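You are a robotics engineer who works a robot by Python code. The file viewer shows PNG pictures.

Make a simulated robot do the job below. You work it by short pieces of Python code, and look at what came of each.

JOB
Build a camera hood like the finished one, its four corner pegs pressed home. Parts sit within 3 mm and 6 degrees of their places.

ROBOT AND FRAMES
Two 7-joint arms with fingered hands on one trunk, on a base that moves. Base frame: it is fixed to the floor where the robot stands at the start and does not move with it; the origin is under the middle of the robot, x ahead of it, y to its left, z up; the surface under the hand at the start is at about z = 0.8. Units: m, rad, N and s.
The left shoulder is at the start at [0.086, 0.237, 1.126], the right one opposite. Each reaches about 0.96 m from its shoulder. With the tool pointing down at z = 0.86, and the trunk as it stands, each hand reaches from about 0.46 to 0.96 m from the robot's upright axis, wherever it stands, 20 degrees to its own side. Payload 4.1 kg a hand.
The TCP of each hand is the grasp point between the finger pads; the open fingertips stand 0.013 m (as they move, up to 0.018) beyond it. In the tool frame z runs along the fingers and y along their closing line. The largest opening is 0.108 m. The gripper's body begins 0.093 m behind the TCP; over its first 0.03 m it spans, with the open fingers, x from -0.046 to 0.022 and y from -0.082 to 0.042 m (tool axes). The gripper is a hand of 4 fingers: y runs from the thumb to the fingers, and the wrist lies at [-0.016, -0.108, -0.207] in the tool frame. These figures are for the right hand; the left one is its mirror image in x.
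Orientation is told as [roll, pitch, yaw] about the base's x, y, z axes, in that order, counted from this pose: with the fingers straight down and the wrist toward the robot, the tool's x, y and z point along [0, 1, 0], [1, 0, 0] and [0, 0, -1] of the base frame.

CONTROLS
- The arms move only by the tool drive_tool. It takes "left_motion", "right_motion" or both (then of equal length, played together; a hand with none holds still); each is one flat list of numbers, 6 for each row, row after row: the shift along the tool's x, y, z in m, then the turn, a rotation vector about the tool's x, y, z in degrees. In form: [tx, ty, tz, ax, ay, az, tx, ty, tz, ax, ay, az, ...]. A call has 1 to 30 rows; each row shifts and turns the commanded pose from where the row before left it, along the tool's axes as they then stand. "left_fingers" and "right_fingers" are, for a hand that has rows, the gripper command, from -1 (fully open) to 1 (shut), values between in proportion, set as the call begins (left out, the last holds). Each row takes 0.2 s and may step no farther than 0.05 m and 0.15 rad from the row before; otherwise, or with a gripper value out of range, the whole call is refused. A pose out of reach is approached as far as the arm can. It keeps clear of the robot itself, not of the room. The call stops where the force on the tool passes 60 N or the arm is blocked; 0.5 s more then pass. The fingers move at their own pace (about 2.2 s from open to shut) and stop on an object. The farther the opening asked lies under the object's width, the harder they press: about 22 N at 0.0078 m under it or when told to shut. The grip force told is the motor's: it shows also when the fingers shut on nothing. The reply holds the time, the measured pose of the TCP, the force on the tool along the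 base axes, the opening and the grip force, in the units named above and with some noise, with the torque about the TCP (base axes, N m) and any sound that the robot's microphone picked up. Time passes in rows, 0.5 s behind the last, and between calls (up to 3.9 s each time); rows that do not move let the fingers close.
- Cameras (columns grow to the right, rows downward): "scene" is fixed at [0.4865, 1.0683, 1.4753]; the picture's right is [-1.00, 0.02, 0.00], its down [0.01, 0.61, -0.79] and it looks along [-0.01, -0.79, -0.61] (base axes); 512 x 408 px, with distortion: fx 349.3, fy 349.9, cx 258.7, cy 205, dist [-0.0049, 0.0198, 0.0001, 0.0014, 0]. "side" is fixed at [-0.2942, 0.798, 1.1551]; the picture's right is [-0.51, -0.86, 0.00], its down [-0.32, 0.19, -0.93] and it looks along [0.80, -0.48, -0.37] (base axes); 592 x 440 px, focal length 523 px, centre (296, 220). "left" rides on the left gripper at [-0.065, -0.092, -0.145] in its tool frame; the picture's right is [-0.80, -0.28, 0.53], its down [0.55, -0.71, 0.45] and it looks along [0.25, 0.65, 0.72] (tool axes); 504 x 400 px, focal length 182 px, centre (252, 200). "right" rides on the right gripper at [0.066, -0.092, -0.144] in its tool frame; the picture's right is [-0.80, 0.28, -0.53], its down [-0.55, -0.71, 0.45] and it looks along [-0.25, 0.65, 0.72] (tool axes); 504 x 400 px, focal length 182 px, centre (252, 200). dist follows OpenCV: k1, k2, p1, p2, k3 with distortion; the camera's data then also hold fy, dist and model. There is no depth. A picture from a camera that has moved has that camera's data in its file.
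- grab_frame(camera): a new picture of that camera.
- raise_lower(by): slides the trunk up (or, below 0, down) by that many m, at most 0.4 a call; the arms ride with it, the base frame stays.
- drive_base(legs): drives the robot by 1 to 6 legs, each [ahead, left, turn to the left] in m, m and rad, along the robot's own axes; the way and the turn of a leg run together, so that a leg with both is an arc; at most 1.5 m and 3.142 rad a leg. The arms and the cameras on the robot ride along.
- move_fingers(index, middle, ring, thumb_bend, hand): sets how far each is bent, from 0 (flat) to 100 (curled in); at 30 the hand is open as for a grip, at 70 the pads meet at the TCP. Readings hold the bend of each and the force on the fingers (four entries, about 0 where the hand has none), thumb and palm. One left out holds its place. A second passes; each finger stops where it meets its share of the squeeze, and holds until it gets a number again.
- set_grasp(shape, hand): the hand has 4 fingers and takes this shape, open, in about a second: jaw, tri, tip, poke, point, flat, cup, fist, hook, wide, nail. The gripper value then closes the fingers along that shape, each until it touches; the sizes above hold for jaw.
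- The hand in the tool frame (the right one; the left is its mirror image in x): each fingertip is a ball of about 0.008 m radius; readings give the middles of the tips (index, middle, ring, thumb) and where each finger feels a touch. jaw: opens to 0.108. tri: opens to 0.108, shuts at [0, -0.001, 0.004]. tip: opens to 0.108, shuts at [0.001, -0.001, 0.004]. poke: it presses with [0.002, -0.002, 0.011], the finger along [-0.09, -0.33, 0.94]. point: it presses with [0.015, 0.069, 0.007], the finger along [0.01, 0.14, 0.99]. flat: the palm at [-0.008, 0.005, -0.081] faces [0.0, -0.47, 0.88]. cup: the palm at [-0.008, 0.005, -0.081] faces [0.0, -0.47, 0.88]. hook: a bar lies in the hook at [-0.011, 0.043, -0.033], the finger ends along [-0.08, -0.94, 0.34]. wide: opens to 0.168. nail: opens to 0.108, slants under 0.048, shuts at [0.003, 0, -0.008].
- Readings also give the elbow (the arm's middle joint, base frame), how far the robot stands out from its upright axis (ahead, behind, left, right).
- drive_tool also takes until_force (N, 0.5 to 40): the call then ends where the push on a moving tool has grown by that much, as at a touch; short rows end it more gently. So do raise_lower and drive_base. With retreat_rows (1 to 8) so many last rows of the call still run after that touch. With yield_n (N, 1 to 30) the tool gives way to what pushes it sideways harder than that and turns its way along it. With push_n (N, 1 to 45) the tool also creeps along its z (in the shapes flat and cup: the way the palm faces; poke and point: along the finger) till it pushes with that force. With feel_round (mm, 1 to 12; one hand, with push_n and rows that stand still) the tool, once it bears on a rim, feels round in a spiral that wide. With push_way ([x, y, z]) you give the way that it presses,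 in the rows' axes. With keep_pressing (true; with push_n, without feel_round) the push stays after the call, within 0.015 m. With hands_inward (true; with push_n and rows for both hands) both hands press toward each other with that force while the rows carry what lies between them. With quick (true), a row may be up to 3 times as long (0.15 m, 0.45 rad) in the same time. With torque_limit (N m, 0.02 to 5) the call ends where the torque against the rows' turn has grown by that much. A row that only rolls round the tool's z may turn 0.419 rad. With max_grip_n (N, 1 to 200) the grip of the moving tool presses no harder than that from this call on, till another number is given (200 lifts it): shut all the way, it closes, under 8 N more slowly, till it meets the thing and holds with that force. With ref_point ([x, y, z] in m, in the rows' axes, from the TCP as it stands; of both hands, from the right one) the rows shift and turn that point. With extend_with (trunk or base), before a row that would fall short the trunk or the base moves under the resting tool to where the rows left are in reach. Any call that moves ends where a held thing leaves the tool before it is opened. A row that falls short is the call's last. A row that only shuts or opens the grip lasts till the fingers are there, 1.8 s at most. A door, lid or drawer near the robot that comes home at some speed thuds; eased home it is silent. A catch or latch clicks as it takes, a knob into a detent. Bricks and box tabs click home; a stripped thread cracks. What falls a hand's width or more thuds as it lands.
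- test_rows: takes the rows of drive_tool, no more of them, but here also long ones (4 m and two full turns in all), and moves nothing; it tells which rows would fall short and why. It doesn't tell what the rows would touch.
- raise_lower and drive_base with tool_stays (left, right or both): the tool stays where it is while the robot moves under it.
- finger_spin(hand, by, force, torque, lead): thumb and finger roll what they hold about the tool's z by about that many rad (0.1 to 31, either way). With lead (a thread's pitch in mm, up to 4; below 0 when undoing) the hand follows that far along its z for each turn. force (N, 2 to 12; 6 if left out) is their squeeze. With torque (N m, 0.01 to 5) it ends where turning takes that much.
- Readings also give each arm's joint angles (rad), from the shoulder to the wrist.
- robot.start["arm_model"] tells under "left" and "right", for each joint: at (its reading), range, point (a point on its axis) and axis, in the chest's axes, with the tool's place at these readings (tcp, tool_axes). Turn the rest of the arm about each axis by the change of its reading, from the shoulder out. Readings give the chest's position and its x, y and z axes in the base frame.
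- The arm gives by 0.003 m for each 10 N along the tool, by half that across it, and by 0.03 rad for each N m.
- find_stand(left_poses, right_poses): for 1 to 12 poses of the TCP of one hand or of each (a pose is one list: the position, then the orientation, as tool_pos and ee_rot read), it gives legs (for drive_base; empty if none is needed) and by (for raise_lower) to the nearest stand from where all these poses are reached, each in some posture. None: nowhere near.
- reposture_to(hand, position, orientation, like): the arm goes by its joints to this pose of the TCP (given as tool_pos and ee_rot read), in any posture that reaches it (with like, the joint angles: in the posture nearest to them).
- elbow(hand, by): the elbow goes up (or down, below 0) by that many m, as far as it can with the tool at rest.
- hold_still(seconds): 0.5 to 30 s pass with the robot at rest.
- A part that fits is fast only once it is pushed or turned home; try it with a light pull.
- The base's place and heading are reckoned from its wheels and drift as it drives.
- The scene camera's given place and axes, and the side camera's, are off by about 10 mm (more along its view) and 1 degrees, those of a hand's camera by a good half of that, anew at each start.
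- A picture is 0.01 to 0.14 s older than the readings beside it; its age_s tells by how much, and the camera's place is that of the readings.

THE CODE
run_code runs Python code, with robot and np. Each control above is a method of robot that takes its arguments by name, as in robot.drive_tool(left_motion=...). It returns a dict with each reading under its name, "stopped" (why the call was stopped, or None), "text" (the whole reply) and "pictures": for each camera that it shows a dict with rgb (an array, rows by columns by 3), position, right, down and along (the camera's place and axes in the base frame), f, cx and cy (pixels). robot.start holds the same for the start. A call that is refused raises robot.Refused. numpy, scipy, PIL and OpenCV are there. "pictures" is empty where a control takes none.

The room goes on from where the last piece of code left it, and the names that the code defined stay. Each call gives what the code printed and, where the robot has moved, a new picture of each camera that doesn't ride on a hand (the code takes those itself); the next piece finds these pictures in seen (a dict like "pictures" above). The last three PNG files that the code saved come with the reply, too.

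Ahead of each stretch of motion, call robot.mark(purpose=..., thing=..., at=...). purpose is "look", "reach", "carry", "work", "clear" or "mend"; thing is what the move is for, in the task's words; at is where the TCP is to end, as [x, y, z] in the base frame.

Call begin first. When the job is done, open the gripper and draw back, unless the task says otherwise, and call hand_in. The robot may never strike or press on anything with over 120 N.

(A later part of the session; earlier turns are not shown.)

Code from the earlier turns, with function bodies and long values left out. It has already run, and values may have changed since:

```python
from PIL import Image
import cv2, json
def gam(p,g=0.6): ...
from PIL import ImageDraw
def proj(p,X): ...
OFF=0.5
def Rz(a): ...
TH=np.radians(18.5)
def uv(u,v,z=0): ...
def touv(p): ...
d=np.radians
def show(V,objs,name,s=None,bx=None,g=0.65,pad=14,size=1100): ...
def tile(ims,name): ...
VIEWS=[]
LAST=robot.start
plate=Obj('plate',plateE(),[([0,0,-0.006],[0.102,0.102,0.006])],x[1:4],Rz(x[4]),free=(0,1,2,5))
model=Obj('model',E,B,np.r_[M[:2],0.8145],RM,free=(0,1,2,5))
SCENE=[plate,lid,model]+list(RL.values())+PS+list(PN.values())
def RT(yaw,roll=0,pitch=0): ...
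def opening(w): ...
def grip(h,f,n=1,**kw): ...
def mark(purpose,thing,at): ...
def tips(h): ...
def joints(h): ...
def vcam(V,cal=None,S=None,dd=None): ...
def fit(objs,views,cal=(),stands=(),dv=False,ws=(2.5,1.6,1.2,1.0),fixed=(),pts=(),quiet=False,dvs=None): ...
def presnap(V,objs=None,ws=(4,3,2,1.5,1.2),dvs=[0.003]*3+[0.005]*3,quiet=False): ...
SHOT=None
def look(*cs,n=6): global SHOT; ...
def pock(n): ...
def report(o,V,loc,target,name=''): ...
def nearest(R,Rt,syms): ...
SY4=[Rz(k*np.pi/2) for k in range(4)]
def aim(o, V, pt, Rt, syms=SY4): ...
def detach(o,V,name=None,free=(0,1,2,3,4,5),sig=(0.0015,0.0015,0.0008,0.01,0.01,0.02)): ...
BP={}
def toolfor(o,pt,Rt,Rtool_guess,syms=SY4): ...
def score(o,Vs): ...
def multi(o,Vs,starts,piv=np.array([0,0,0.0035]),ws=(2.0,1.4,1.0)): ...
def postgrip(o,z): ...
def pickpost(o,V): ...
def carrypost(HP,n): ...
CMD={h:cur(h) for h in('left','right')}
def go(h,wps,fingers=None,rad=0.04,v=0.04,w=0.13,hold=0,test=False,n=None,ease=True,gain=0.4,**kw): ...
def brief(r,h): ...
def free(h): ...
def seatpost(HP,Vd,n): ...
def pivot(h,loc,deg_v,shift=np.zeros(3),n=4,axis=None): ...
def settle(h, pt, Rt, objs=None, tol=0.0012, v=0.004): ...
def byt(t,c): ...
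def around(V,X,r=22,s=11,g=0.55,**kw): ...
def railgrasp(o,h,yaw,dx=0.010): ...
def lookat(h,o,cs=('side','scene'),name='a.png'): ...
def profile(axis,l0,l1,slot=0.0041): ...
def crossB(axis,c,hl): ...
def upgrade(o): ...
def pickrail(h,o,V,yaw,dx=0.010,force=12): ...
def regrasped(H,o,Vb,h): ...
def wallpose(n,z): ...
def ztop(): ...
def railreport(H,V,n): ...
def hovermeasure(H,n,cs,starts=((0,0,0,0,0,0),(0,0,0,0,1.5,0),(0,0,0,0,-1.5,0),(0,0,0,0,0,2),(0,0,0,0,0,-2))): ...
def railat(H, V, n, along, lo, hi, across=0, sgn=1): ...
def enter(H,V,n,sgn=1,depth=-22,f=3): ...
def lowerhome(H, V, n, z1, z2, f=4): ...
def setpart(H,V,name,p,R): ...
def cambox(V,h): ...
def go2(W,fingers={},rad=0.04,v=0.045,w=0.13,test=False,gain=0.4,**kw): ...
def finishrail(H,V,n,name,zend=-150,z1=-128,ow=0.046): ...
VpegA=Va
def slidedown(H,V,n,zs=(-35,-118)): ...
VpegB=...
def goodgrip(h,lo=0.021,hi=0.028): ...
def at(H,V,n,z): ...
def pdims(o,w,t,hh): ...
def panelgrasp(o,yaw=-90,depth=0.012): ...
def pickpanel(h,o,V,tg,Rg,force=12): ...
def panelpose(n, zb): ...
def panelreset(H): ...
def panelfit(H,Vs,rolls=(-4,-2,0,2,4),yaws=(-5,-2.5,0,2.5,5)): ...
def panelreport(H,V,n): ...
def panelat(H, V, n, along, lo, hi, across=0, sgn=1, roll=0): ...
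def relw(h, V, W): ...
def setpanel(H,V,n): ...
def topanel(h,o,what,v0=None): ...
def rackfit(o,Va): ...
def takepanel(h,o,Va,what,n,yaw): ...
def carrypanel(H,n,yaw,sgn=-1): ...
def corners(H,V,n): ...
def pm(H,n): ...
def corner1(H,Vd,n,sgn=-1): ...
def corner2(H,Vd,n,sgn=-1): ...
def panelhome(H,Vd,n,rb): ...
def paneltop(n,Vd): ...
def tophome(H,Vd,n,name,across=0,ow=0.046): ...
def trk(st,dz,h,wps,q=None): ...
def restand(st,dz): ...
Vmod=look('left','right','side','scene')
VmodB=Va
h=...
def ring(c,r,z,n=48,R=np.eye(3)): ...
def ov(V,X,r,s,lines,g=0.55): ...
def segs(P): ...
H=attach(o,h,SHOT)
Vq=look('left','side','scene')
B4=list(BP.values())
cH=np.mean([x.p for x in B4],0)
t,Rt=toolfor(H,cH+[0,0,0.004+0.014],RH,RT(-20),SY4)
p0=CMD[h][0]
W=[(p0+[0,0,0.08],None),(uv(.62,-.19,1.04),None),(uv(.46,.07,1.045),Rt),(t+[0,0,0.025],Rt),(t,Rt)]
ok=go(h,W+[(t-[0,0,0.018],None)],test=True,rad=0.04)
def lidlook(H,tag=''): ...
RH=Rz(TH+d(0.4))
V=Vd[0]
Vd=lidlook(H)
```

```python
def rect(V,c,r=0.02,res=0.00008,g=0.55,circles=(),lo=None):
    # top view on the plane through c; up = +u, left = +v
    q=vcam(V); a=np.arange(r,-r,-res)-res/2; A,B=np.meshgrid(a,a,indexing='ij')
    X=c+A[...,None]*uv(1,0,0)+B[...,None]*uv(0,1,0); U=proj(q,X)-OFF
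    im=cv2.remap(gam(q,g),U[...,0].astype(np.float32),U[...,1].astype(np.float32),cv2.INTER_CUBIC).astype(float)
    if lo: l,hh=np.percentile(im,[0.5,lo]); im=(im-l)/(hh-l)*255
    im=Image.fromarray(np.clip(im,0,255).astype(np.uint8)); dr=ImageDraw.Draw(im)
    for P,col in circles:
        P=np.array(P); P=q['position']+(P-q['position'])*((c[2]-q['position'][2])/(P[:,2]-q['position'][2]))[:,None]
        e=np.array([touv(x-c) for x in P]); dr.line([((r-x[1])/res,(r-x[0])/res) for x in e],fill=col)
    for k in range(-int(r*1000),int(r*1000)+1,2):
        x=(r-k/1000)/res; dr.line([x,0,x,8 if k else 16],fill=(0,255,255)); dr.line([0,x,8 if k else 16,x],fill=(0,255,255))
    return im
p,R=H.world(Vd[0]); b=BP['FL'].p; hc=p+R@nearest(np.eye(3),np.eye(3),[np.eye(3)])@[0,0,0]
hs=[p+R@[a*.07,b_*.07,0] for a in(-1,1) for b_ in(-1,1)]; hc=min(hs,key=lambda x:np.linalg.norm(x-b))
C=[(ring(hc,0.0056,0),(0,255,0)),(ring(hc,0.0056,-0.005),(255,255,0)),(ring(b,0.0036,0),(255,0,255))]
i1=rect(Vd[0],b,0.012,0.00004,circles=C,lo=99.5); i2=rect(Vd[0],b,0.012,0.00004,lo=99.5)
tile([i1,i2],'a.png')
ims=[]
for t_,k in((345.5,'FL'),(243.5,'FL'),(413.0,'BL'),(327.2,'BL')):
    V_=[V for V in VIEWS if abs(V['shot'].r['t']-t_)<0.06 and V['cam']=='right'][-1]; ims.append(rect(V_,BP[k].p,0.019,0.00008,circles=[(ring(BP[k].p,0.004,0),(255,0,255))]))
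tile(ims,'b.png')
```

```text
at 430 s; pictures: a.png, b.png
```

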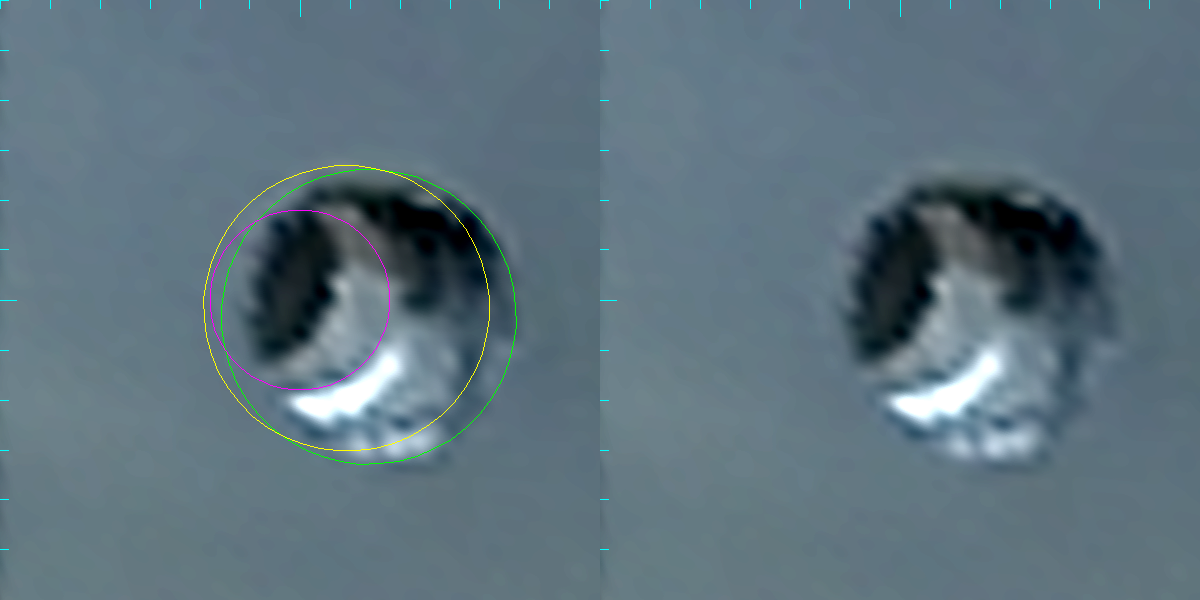

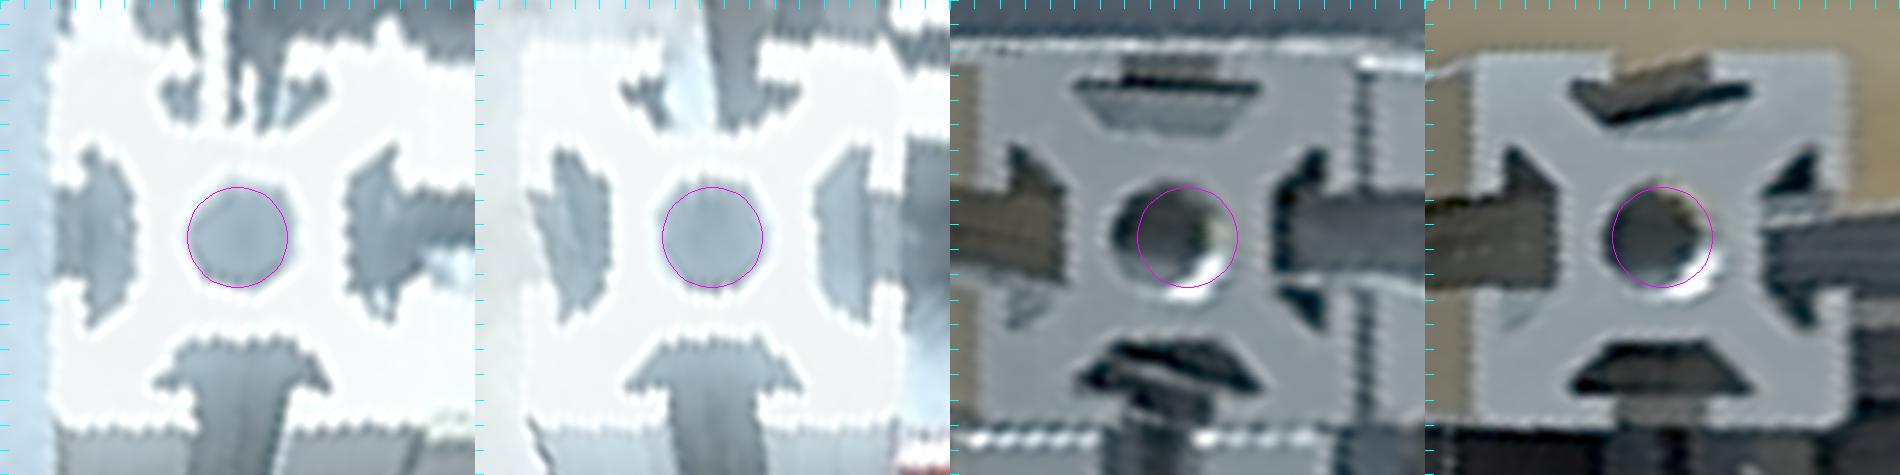

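```python
V=Vd[0]; cT=cH+uv(0,0.0002,0)
go(h,relw(h,V,[aim(H,V,cT+[0,0,0.005+z],RH) for z in(0.0022,0.0010)]),v=0.001,w=0.012,rad=0.0003,until_force=2)
Vd=lidlook(H); print(LAST[h+'_wrist_force'])
```

```text
t432.0 right uvz [421.5 141.1 987.3] rpy [ -0.74   0.06 -20.47] F [ 0.  -0.2 -2.8] T [-0.01 -0.03 -0.01] open 45.6 grip 17.8
   lag [ 0.8  0.1 -0.2] [0.01 0.22 0.07]
rms px 0.41 n 5335
lid in hand [ 0.6 -1.3 16.2] sd [0.12 0.09 0.16 1.87 1.4  1.27]
 dl 432.0 right [-1.2 -1.6  0.1] [-1.  0.  2.] sd [0.2 0.1 0.2 0.8 0.8 0.4]
 dl 432.0 left [-3.   0.9 -0.5] [ 0.3  0.1 -1.5] sd [0.6 0.6 0.6 1.3 1.4 1.3]
lid off uvz [0.17 0.48 1.06] rpy [-0.    0.15  0.48]
[0.1, -0.2, -2.8]
at 432 s; pictures: scene, side, a.png, b.png
```

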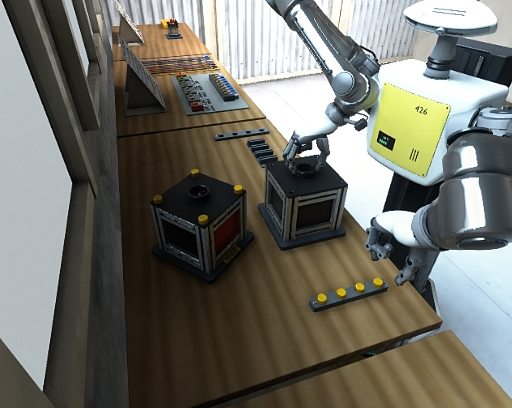

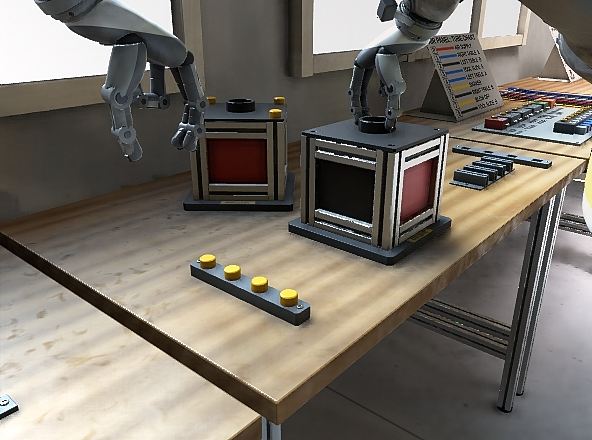

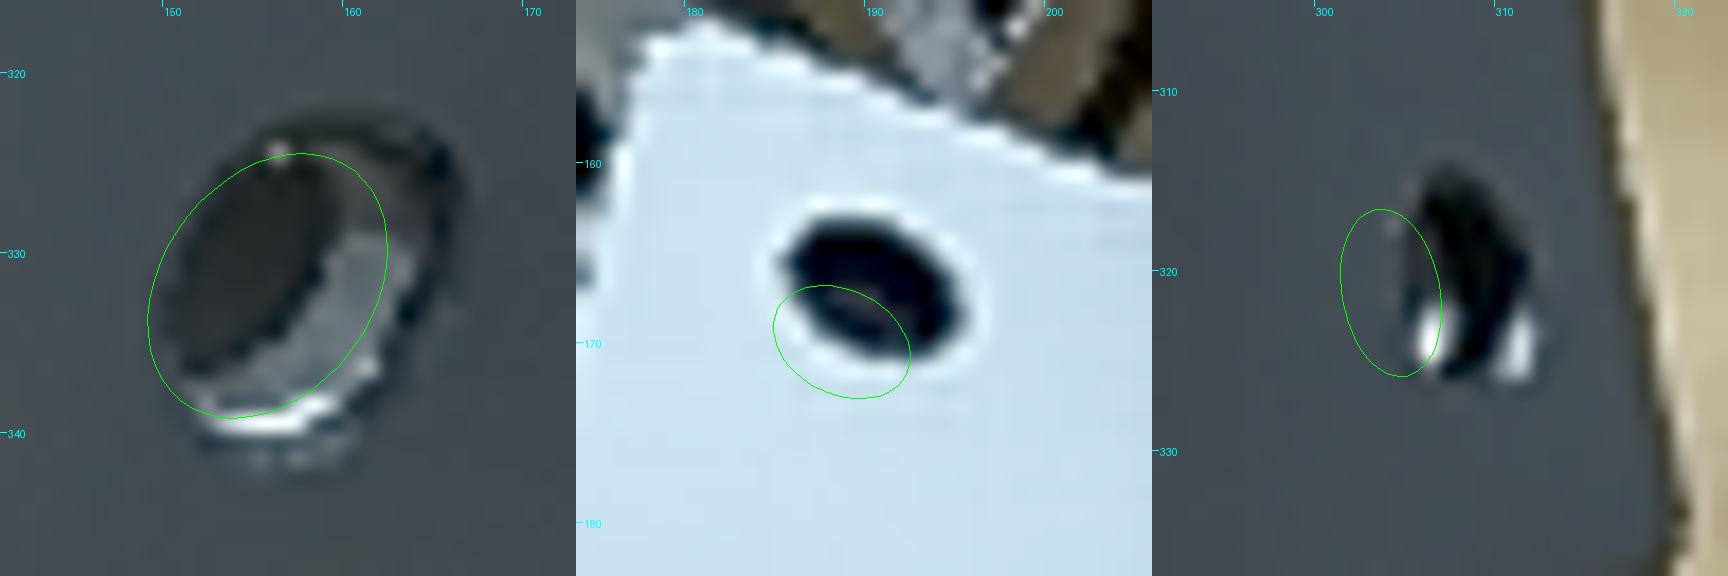

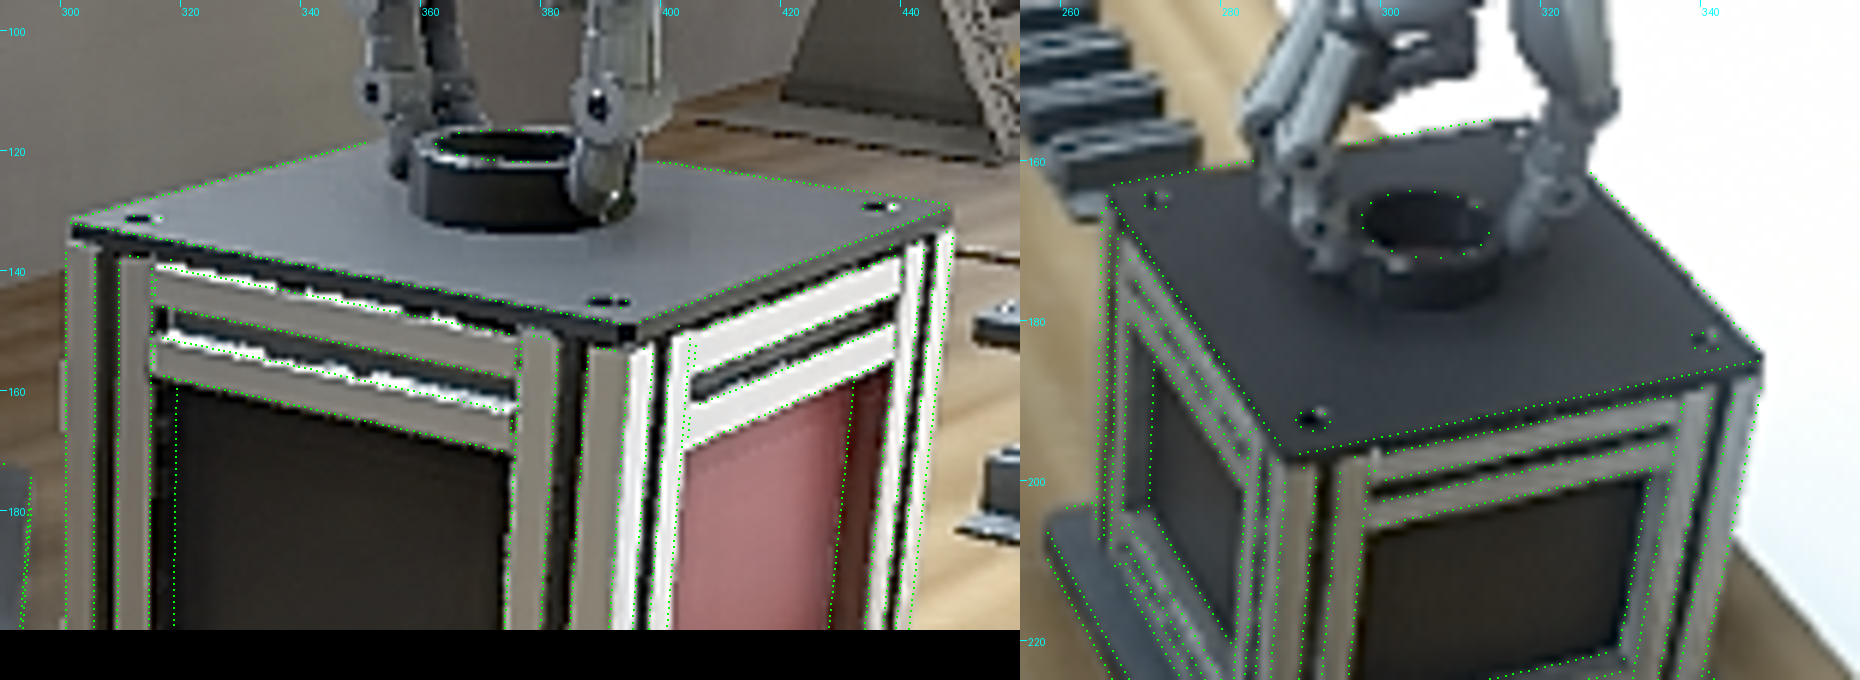

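```python
r=go(h,[(CMD[h][0]-[0,0,0.0022],CMD[h][1])],v=0.001,until_force=1.8); print(LAST[h+'_wrist_force'])
Vd=lidlook(H)
p,R=H.world(Vd[0]); e=p-cH-[0,0,0.005]
if np.linalg.norm(e[:2])<0.0012 and e[2]<0.0008:
    mark('clear','lid',CMD[h][0]+[0,0,0.08]); grip(h,opening(0.070)); tips(h); print(free(h))
    Vd=lidlook(H)
```

```text
t433.6 right uvz [421.1 141.1 985.6] rpy [ -0.86  -0.06 -20.47] F [ 0.2  0.3 -1.6] T [-0.   -0.03  0.01] open 42.7 grip 18.2
   > stopped in row 5 (right hand): the force on the tool changed by as much as was asked; the commanded pose now lies on the row's line, as far along as the tool got
   lag [0.1 0.1 0. ] [-0.14  0.07  0.04]
[0.1, 0.4, -1.6]
rms px 0.41 n 5341
lid in hand [ 0.7 -1.4 15.9] sd [0.11 0.08 0.16 1.92 1.44 1.23]
 dl 433.6 right [-1.  -0.9  0. ] [-0.1 -0.   1.6] sd [0.2 0.1 0.2 0.9 0.8 0.5]
 dl 433.6 left [-2.9  0.8 -0.3] [ 0.5  0.2 -1.4] sd [0.6 0.6 0.6 1.3 1.3 1.3]
lid off uvz [-0.03  1.33 -0.39] rpy [-0.07 -0.01  0.32]
at 434 s; pictures: scene, side, a.png, b.png
```

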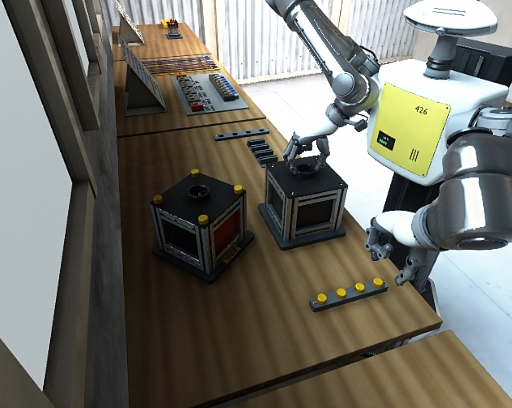

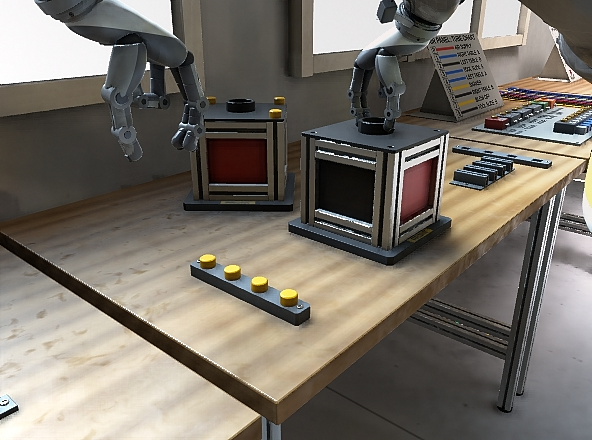

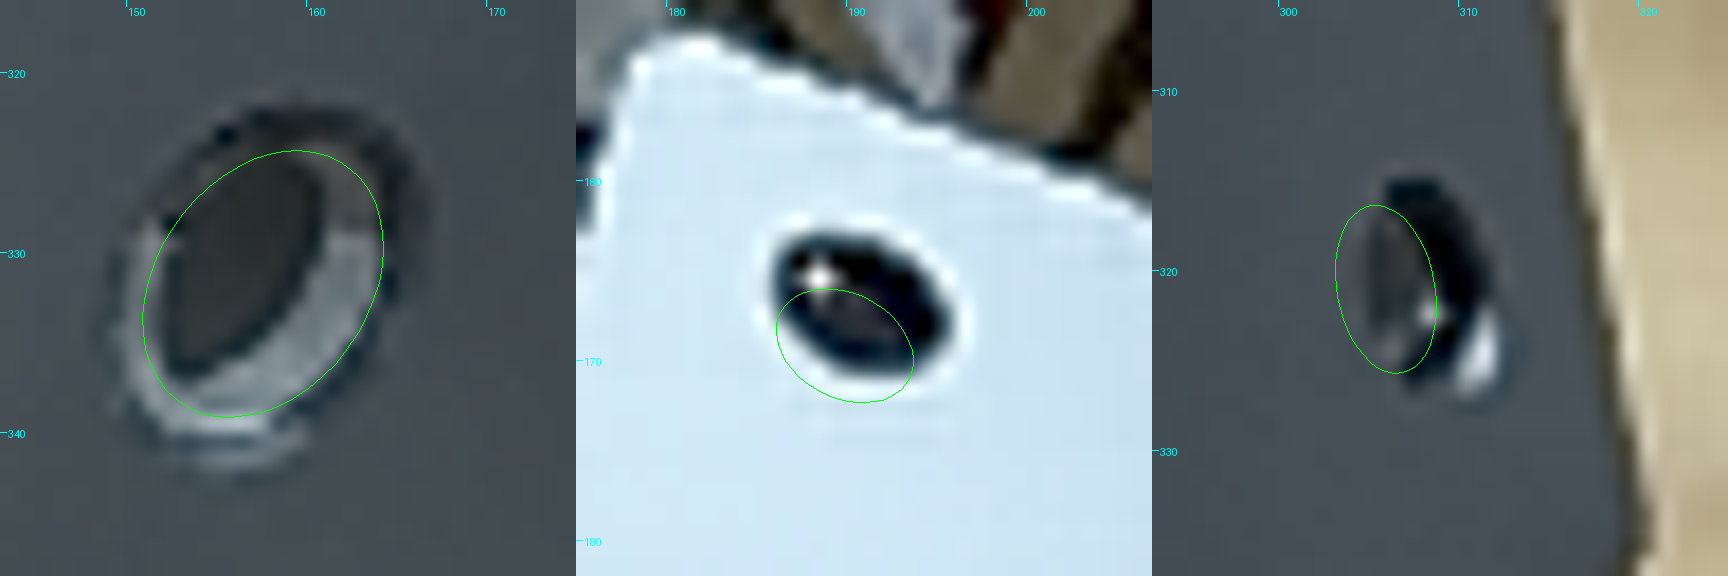

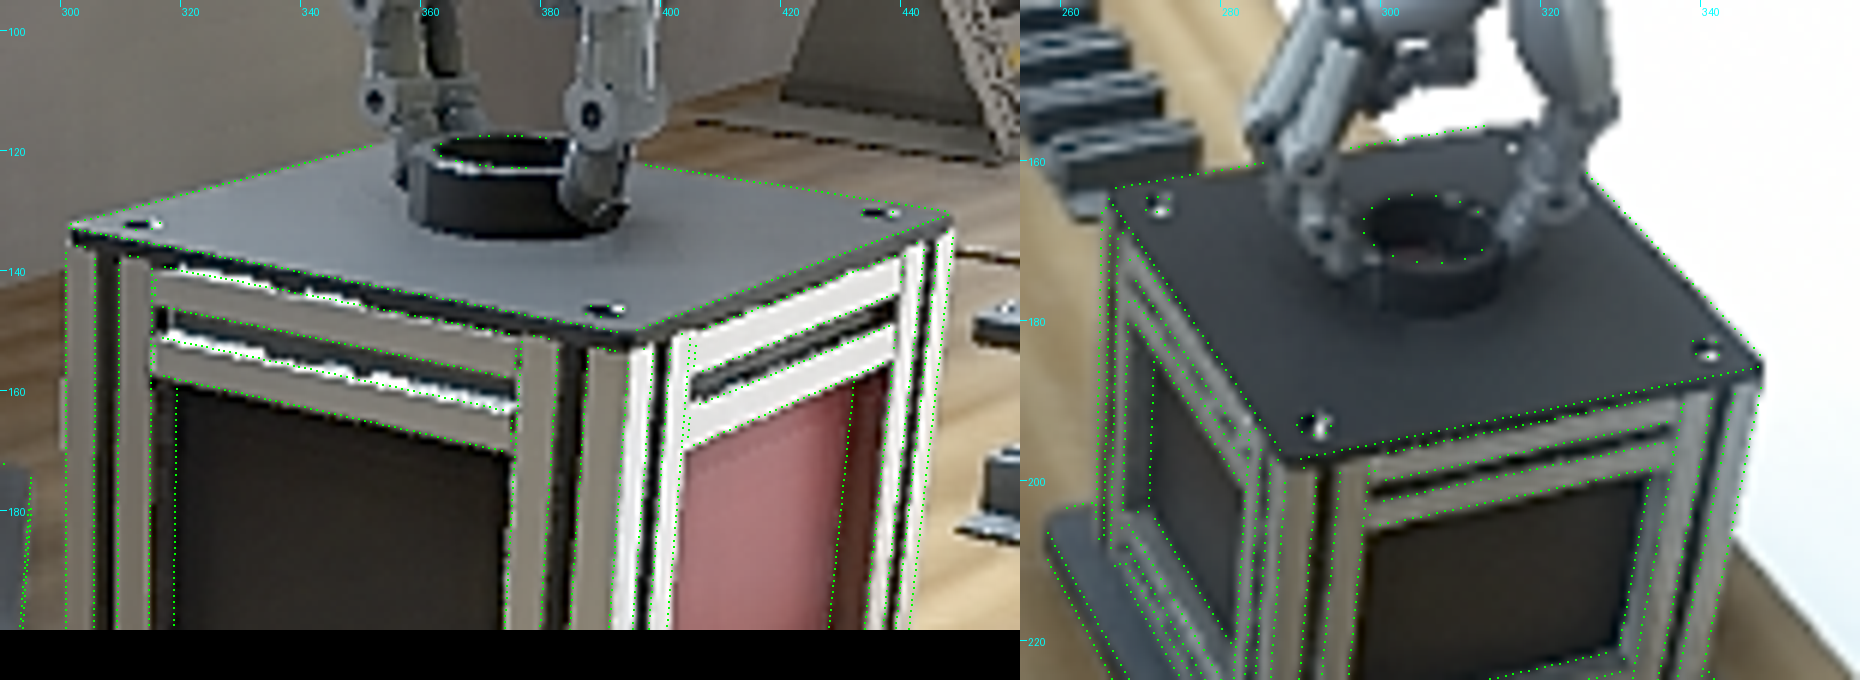

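```python
p,R=H.world(Vd[0]); ims=[]
hs=[p+R@[a*.07,b_*.07,0] for a in(-1,1) for b_ in(-1,1)]
for k in('FL','BL','FR'):
    b=BP[k].p; hc=min(hs,key=lambda x:np.linalg.norm(x-b)); print(k,np.round(touv(hc-b)*1000,1))
    C=[(ring(hc,0.0054,0),(0,255,0)),(ring(hc,0.0054,-0.0046),(255,255,0)),(ring(b,0.004,0),(255,0,255))]
    ims.append(rect(Vd[0],b,0.012,0.00004,circles=C,lo=99.5))
tile(ims,'a.png')
```

```text
FL [0.3 1.1 4.9]
BL [-0.4  1.   4.5]
FR [0.4 1.6 4.6]
at 434 s; pictures: a.png
```

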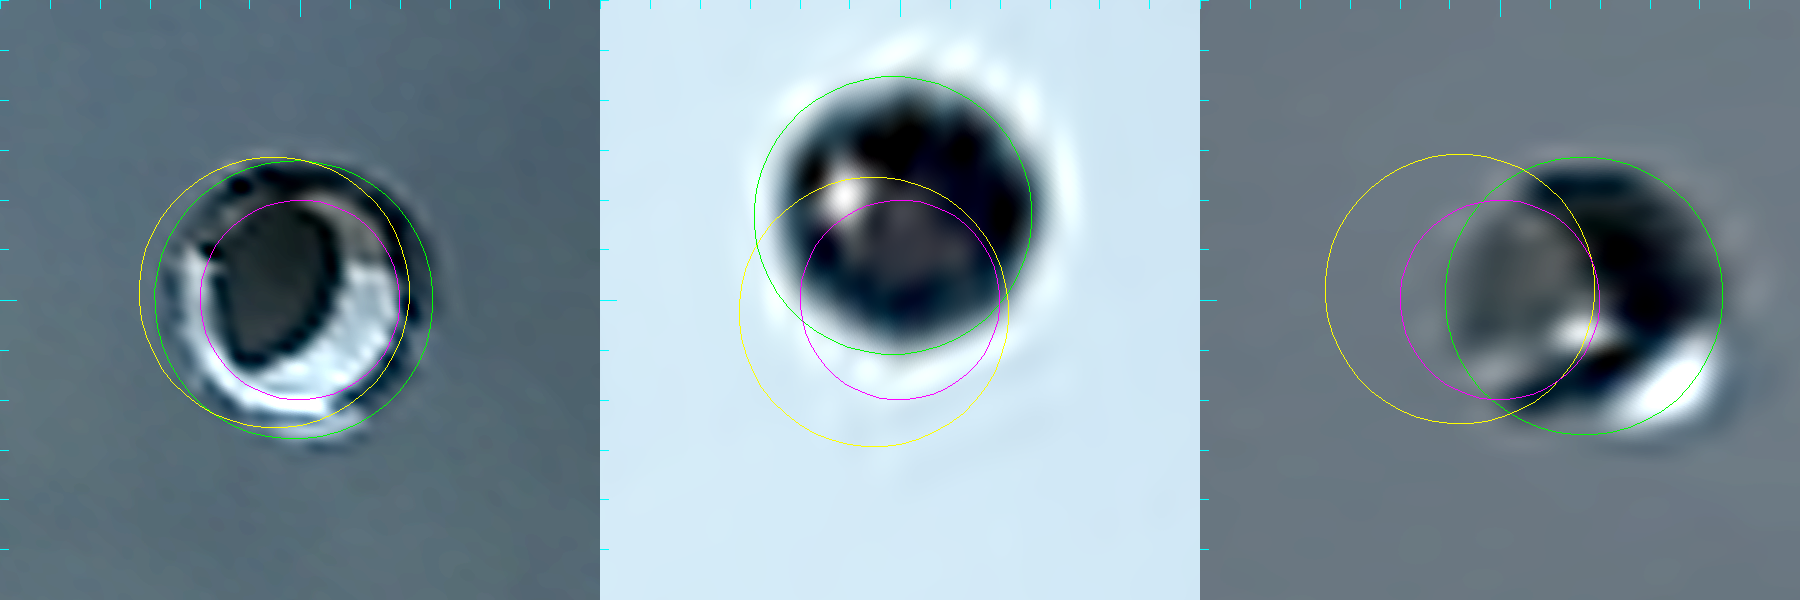

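```python
mark('clear','lid',CMD[h][0]+[0,0,0.08]); grip(h,opening(0.070)); tips(h); print(free(h))
H.sig=(0.002,0.002,0.002,0.02,0.02,0.02)
Vd=lidlook(H)
```

```text
t435.4 right uvz [421.2 140.5 985.9] rpy [ -0.74   0.06 -20.47] F [-0.7  0.5 -1.1] T [0. 0. 0.] open 69.8 grip 0.2
[[9.8, 42.3, 4.0], [-8.7, 42.9, 4.0], [-27.1, -8.1, -60.4], [-5.6, -43.9, 2.5]] [0.1, 0.0, 0.1, 0.1, 0.0, 0.1] [44.0, 44.0, 95.0, 44.0]
True
rms px 0.42 n 5281
lid in hand [ 0.9 -1.6 16.3] sd [0.11 0.08 0.16 1.92 1.45 1.14]
 dl 435.4 right [-0.8 -1.1 -0. ] [-1.5  0.3  2. ] sd [0.2 0.1 0.2 0.9 0.8 0.5]
 dl 435.4 left [-2.8  0.6 -0.4] [ 0.9  0.2 -1.4] sd [0.6 0.6 0.6 1.3 1.3 1.3]
lid off uvz [ 0.12  0.8  -0.48] rpy [-0.09 -0.04  0.2 ]
at 435 s; pictures: scene, side, a.png, b.png
```

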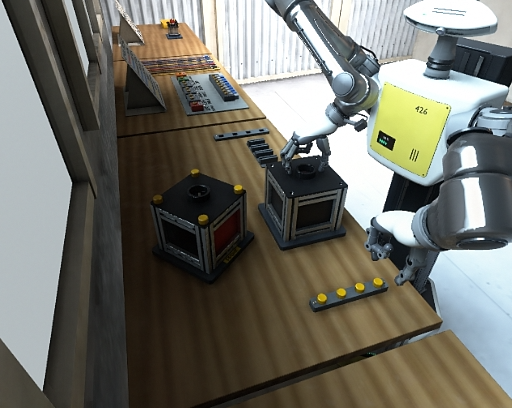

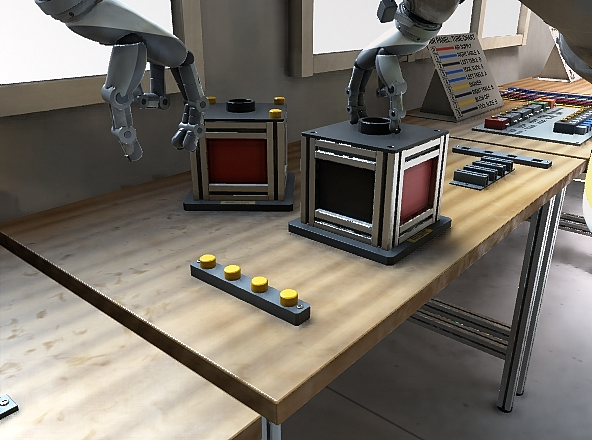

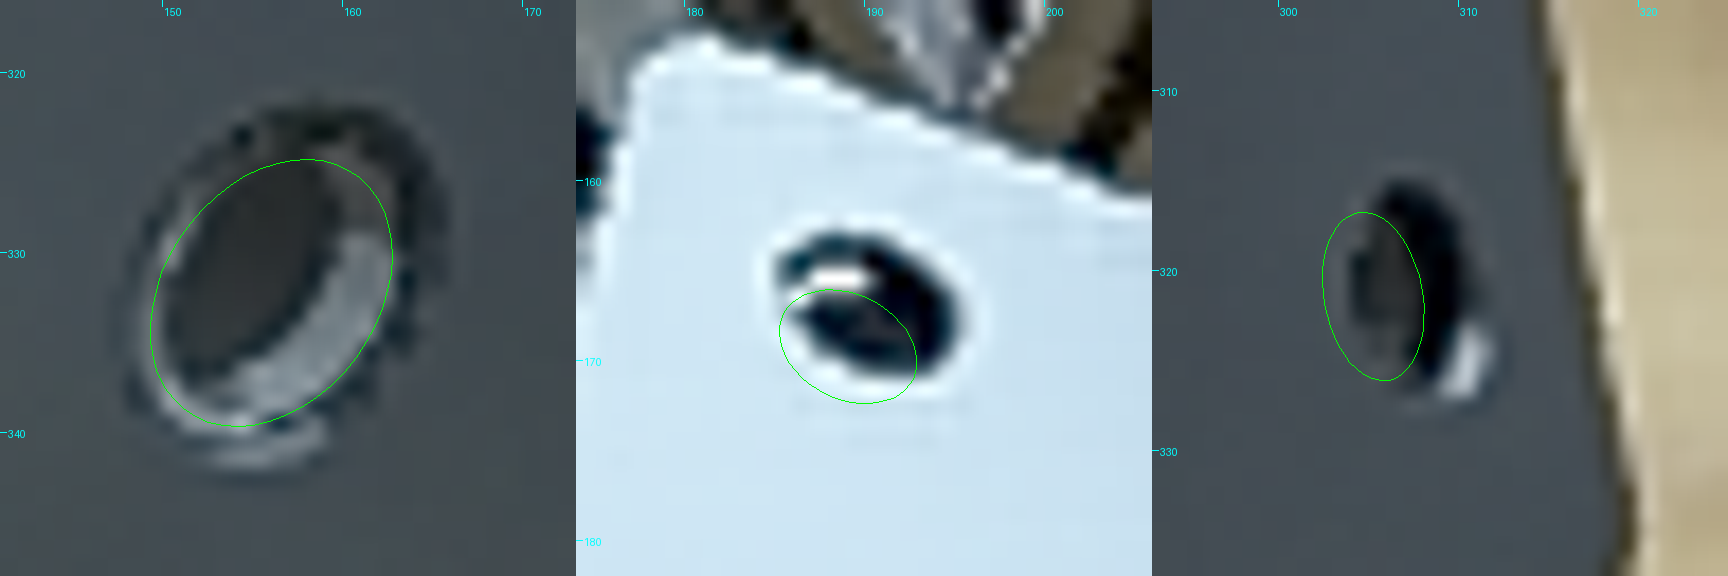

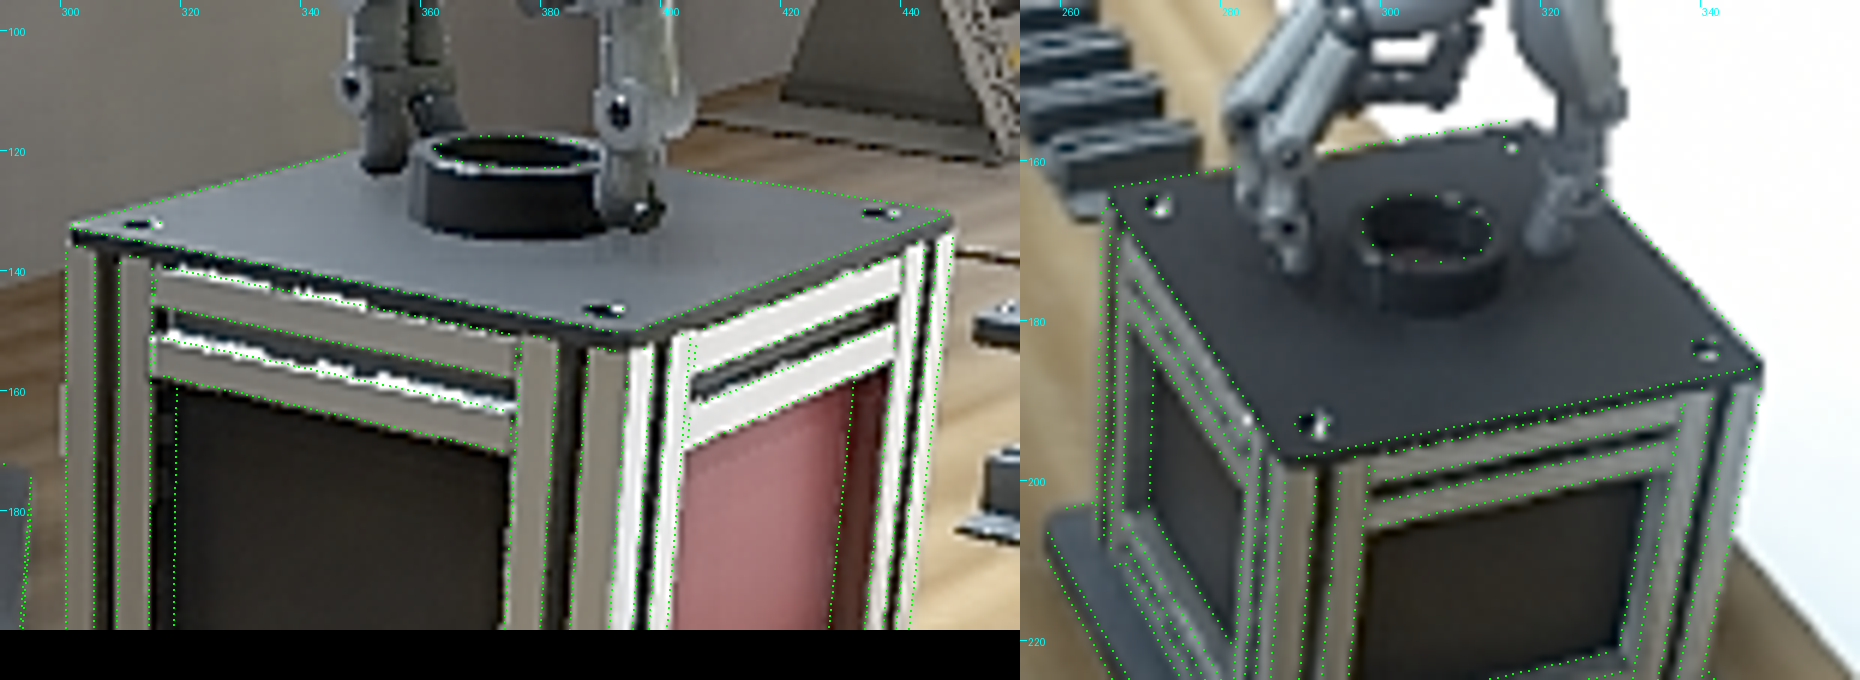

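```python
LID=detach(H,Vd[0],'lid2'); LID.R=Rz(TH+d(0.2)); LID.free=[0,1,2,5]; LID.sig=(0.002,0.002,0.0005,0.01,0.01,0.02)
print(touv(LID.p))
PX=[uv(.343+.05*i,.431,.828) for i in range(4)]
def pegl(c,r=0.011,hh=0.013): return [ring(c,r,0),ring(c,r,-hh)]
VA,VB=VpegA[0],VpegB[0]
tile([ov(VA,c-[0,0,0.006],20,11,pegl(c)) for c in PX],'a.png')
tile([ov(Vd[1],c-[0,0,0.006],16,14,pegl(c)) for c in PX],'b.png')
tile([ov(Vd[2],c-[0,0,0.006],10,22,pegl(c)) for c in PX],'c.png')
```

```text
[0.4192 0.1406 0.9696]
at 435 s; pictures: a.png, b.png, c.png
```

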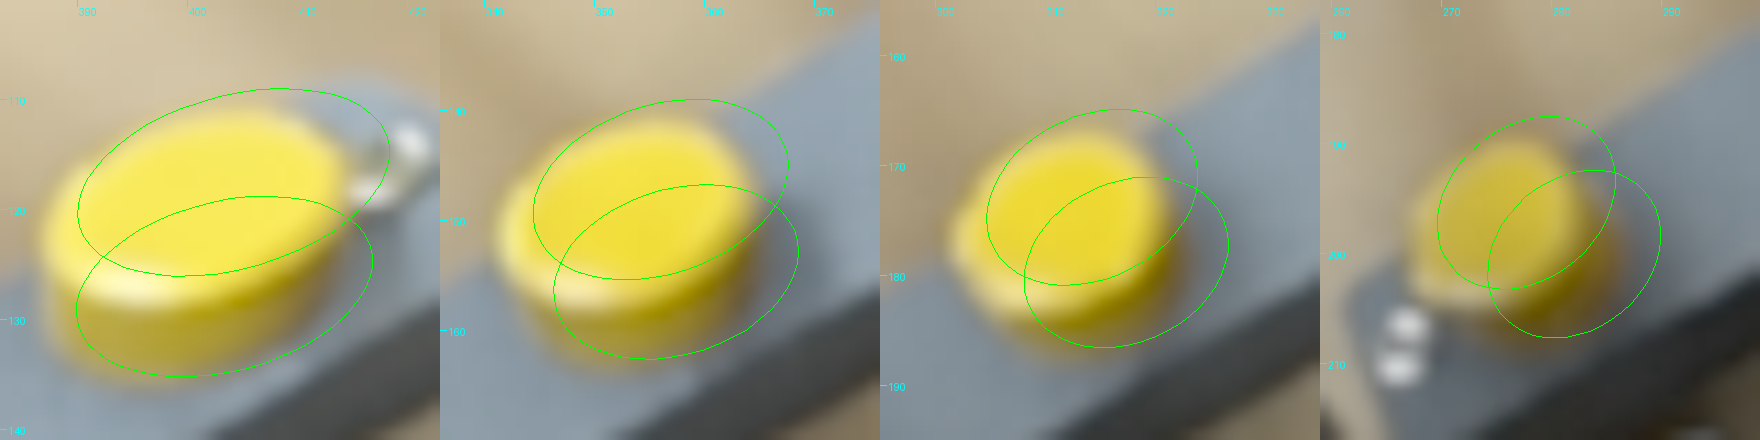

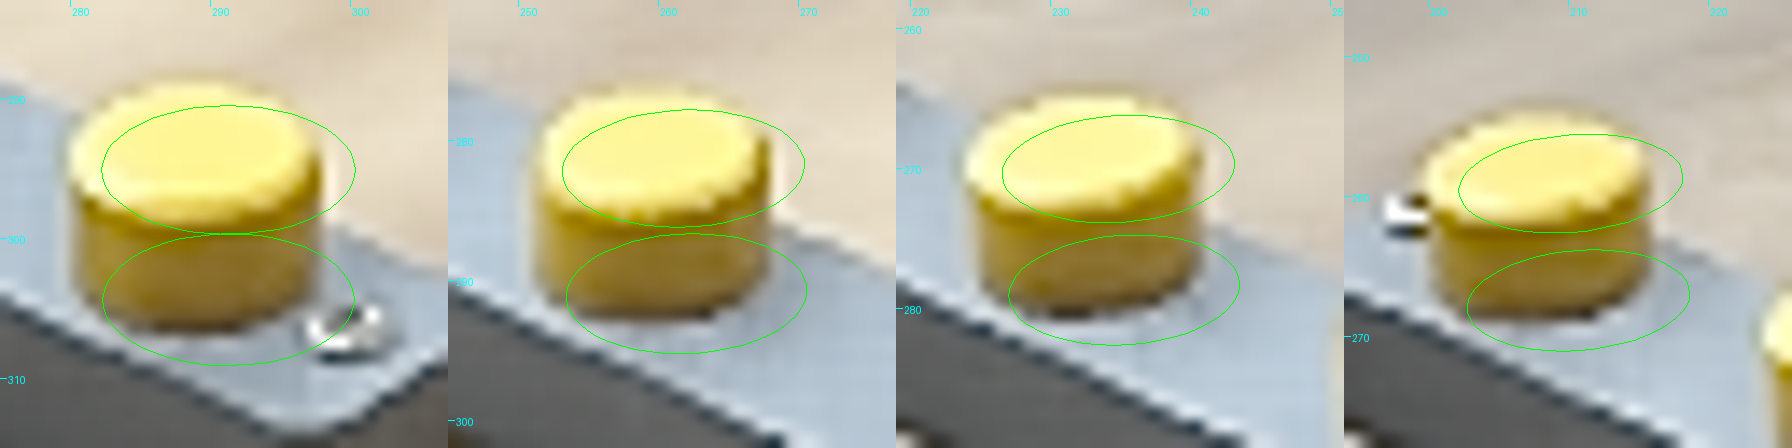

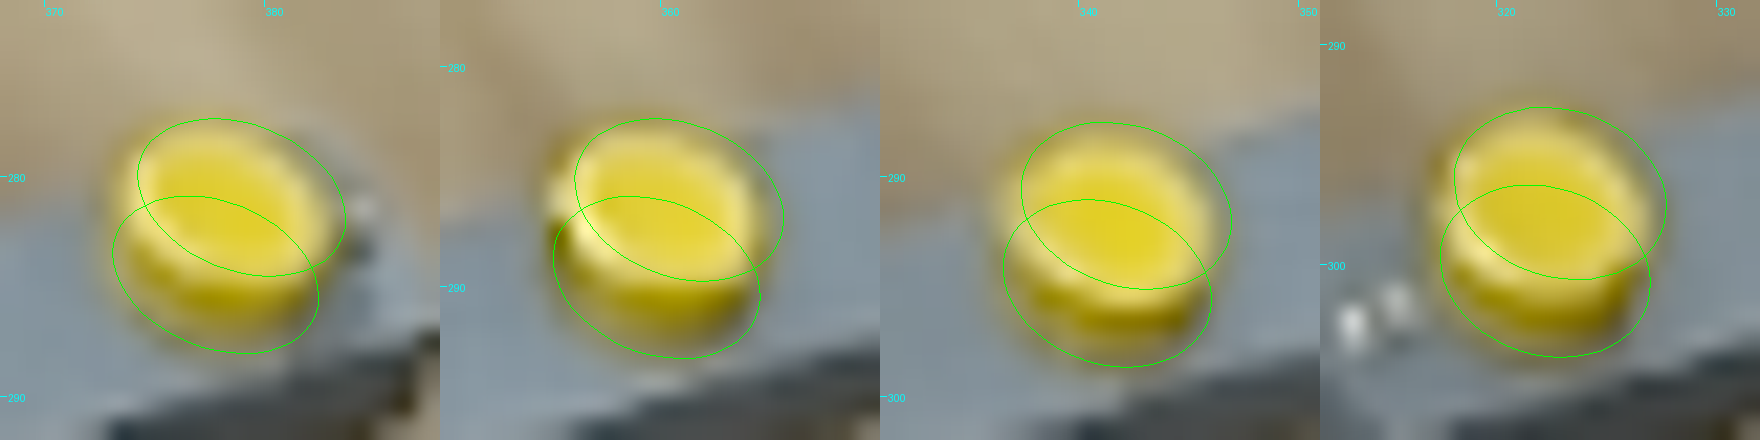

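```python
from scipy.optimize import least_squares
from scipy.spatial import ConvexHull
from scipy.ndimage import map_coordinates
def yel(q):
    I=np.asarray(q['rgb'],float); return (np.minimum(I[...,0],I[...,1]*1.15)-I[...,2])/(I.max(-1)*0.75+45)
def hull(q,P,n=60):
    U=proj(q,P); U=U[ConvexHull(U).vertices]; U=np.vstack([U,U[:1]]); s=np.r_[0,np.cumsum(np.linalg.norm(np.diff(U,axis=0),axis=1))]
    t=(np.arange(n)+.5)/n*s[-1]; X=np.c_[np.interp(t,s,U[:,0]),np.interp(t,s,U[:,1])]
    T=np.roll(X,-1,0)-np.roll(X,1,0); N=np.c_[T[:,1],-T[:,0]]; N/=np.linalg.norm(N,axis=1)[:,None]
    if np.mean(np.sum((X-X.mean(0))*N,1))<0: N=-N
    return X,N
def headpts(c,r,hh,R=np.eye(3)): return np.vstack([ring(c,r-0.0012,0,32,R),ring(c,r,-0.0012,32,R),ring(c,r,-hh,32,R)])
def outline(q,Y,P,w):
    X,N=hull(q,P); s=np.linspace(-w-1.5,w+1.5,41); S=X[:,None]+s[None,:,None]*N[:,None]-OFF
    v=map_coordinates(Y,[S[...,1],S[...,0]],order=1,mode='nearest'); out=[]
    for i in range(len(X)):
        a,b=v[i,:6].mean(),v[i,-6:].mean()
        if a<0.42 or a-b<0.18: continue
        m=(a+b)/2; j=np.where((v[i,:-1]>=m)&(v[i,1:]<m))[0]
        if len(j)==0: continue
        j=j[np.argmin(abs(s[j]))]; out.append((X[i]+N[i]*(s[j]+(s[1]-s[0])*(v[i,j]-m)/(v[i,j]-v[i,j+1])),N[i]))
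    return out
def pegfit(c,Vs,r=0.011,hh=0.012,freedims=False,fixz=False,ws=(3,2,1.2,1)):
    Q=[vcam(V) for V in Vs]; Ys=[yel(q) for q in Q]; x=np.r_[c,r,hh]; x0=x.copy()
    sg=np.array([.01,.01,1e-5 if fixz else .01,.003 if freedims else 1e-6,.003 if freedims else 1e-6])
    for w in ws:
        O=[outline(q,Y,headpts(x[:3],*x[3:]),w) for q,Y in zip(Q,Ys)]
        def f(y):
            y=y/1000; res=[(y-x0)/sg]
            for q,o in zip(Q,O):
                if not o: continue
                U=proj(q,headpts(y[:3],*y[3:])); A=np.array([a for a,_ in o]); N=np.array([b for _,b in o])
                res.append((np.sum(A*N,1)-(N@U.T).max(1))/0.6)
            return np.concatenate(res)
        s=least_squares(f,x*1000,loss='soft_l1'); x=s.x/1000
    return x,[len(o) for o in O],np.sqrt(np.mean(s.fun[5:]**2))*0.6
VsP=[VA,Vd[1],Vd[2],Vd[3]]
PG=[]
for i,c in enumerate(PX):
    x,ns,rm=pegfit(c+uv(.003,.001,.001),VsP+([VB] if i==0 else []),freedims=True); print(i,np.round(touv(x[:3])*1000,1),np.round(x[3:]*1000,1),ns,round(rm,2)); PG.append(x[:3])
MP=[model.p+model.R@[a*.07,b*.07,0.166] for a in(-1,1) for b in(-1,1)]
V428=[V for V in VIEWS if abs(V['shot'].r['t']-428.1)<0.06]; V258=[V for V in VIEWS if abs(V['shot'].r['t']-258.1)<0.06 and V['cam']=='right']
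for c in MP:
    x,ns,rm=pegfit(c,[VmodB[0],V428[0],Vmod[2],Vd[2]]+V258,freedims=True); print('model',np.round(touv(x[:3])*1000,1),np.round(x[3:]*1000,1),ns,round(rm,2))
print('model lid top',model.p[2]+0.154)
tile([ov(VA,c-[0,0,0.006],20,11,pegl(c,0.011,0.012)) for c in PG],'a.png')
tile([ov(Vd[1],c-[0,0,0.006],16,14,pegl(c,0.011,0.012)) for c in PG],'b.png')
```

```text
0 [346.4 431.8 829.6] [10.8 12.3] [60, 60, 60, 60, 42] 0.3
1 [396.6 432.2 829.8] [10.8 12.2] [60, 60, 60, 60] 0.32
2 [446.8 432.6 830.5] [10.8 12.7] [60, 60, 60, 60] 0.29
3 [496.7 433.2 830.6] [10.9 12.4] [40, 60, 60, 60] 0.25
model [616.1 163.7 983.4] [10.5 13.3] [50, 14, 51, 60, 26] 0.37
model [723.4 253.3 983.6] [11.  12.8] [46, 17, 51, 60, 16] 0.26
model [706.   54.3 984. ] [10.9 13.7] [13, 48, 20, 44, 0] 0.26
model [811.8 146.1 983.9] [11.1 12.8] [9, 0, 13, 30, 1] 0.16
model lid top 0.9701926451164995
at 435 s; pictures: a.png, b.png
```

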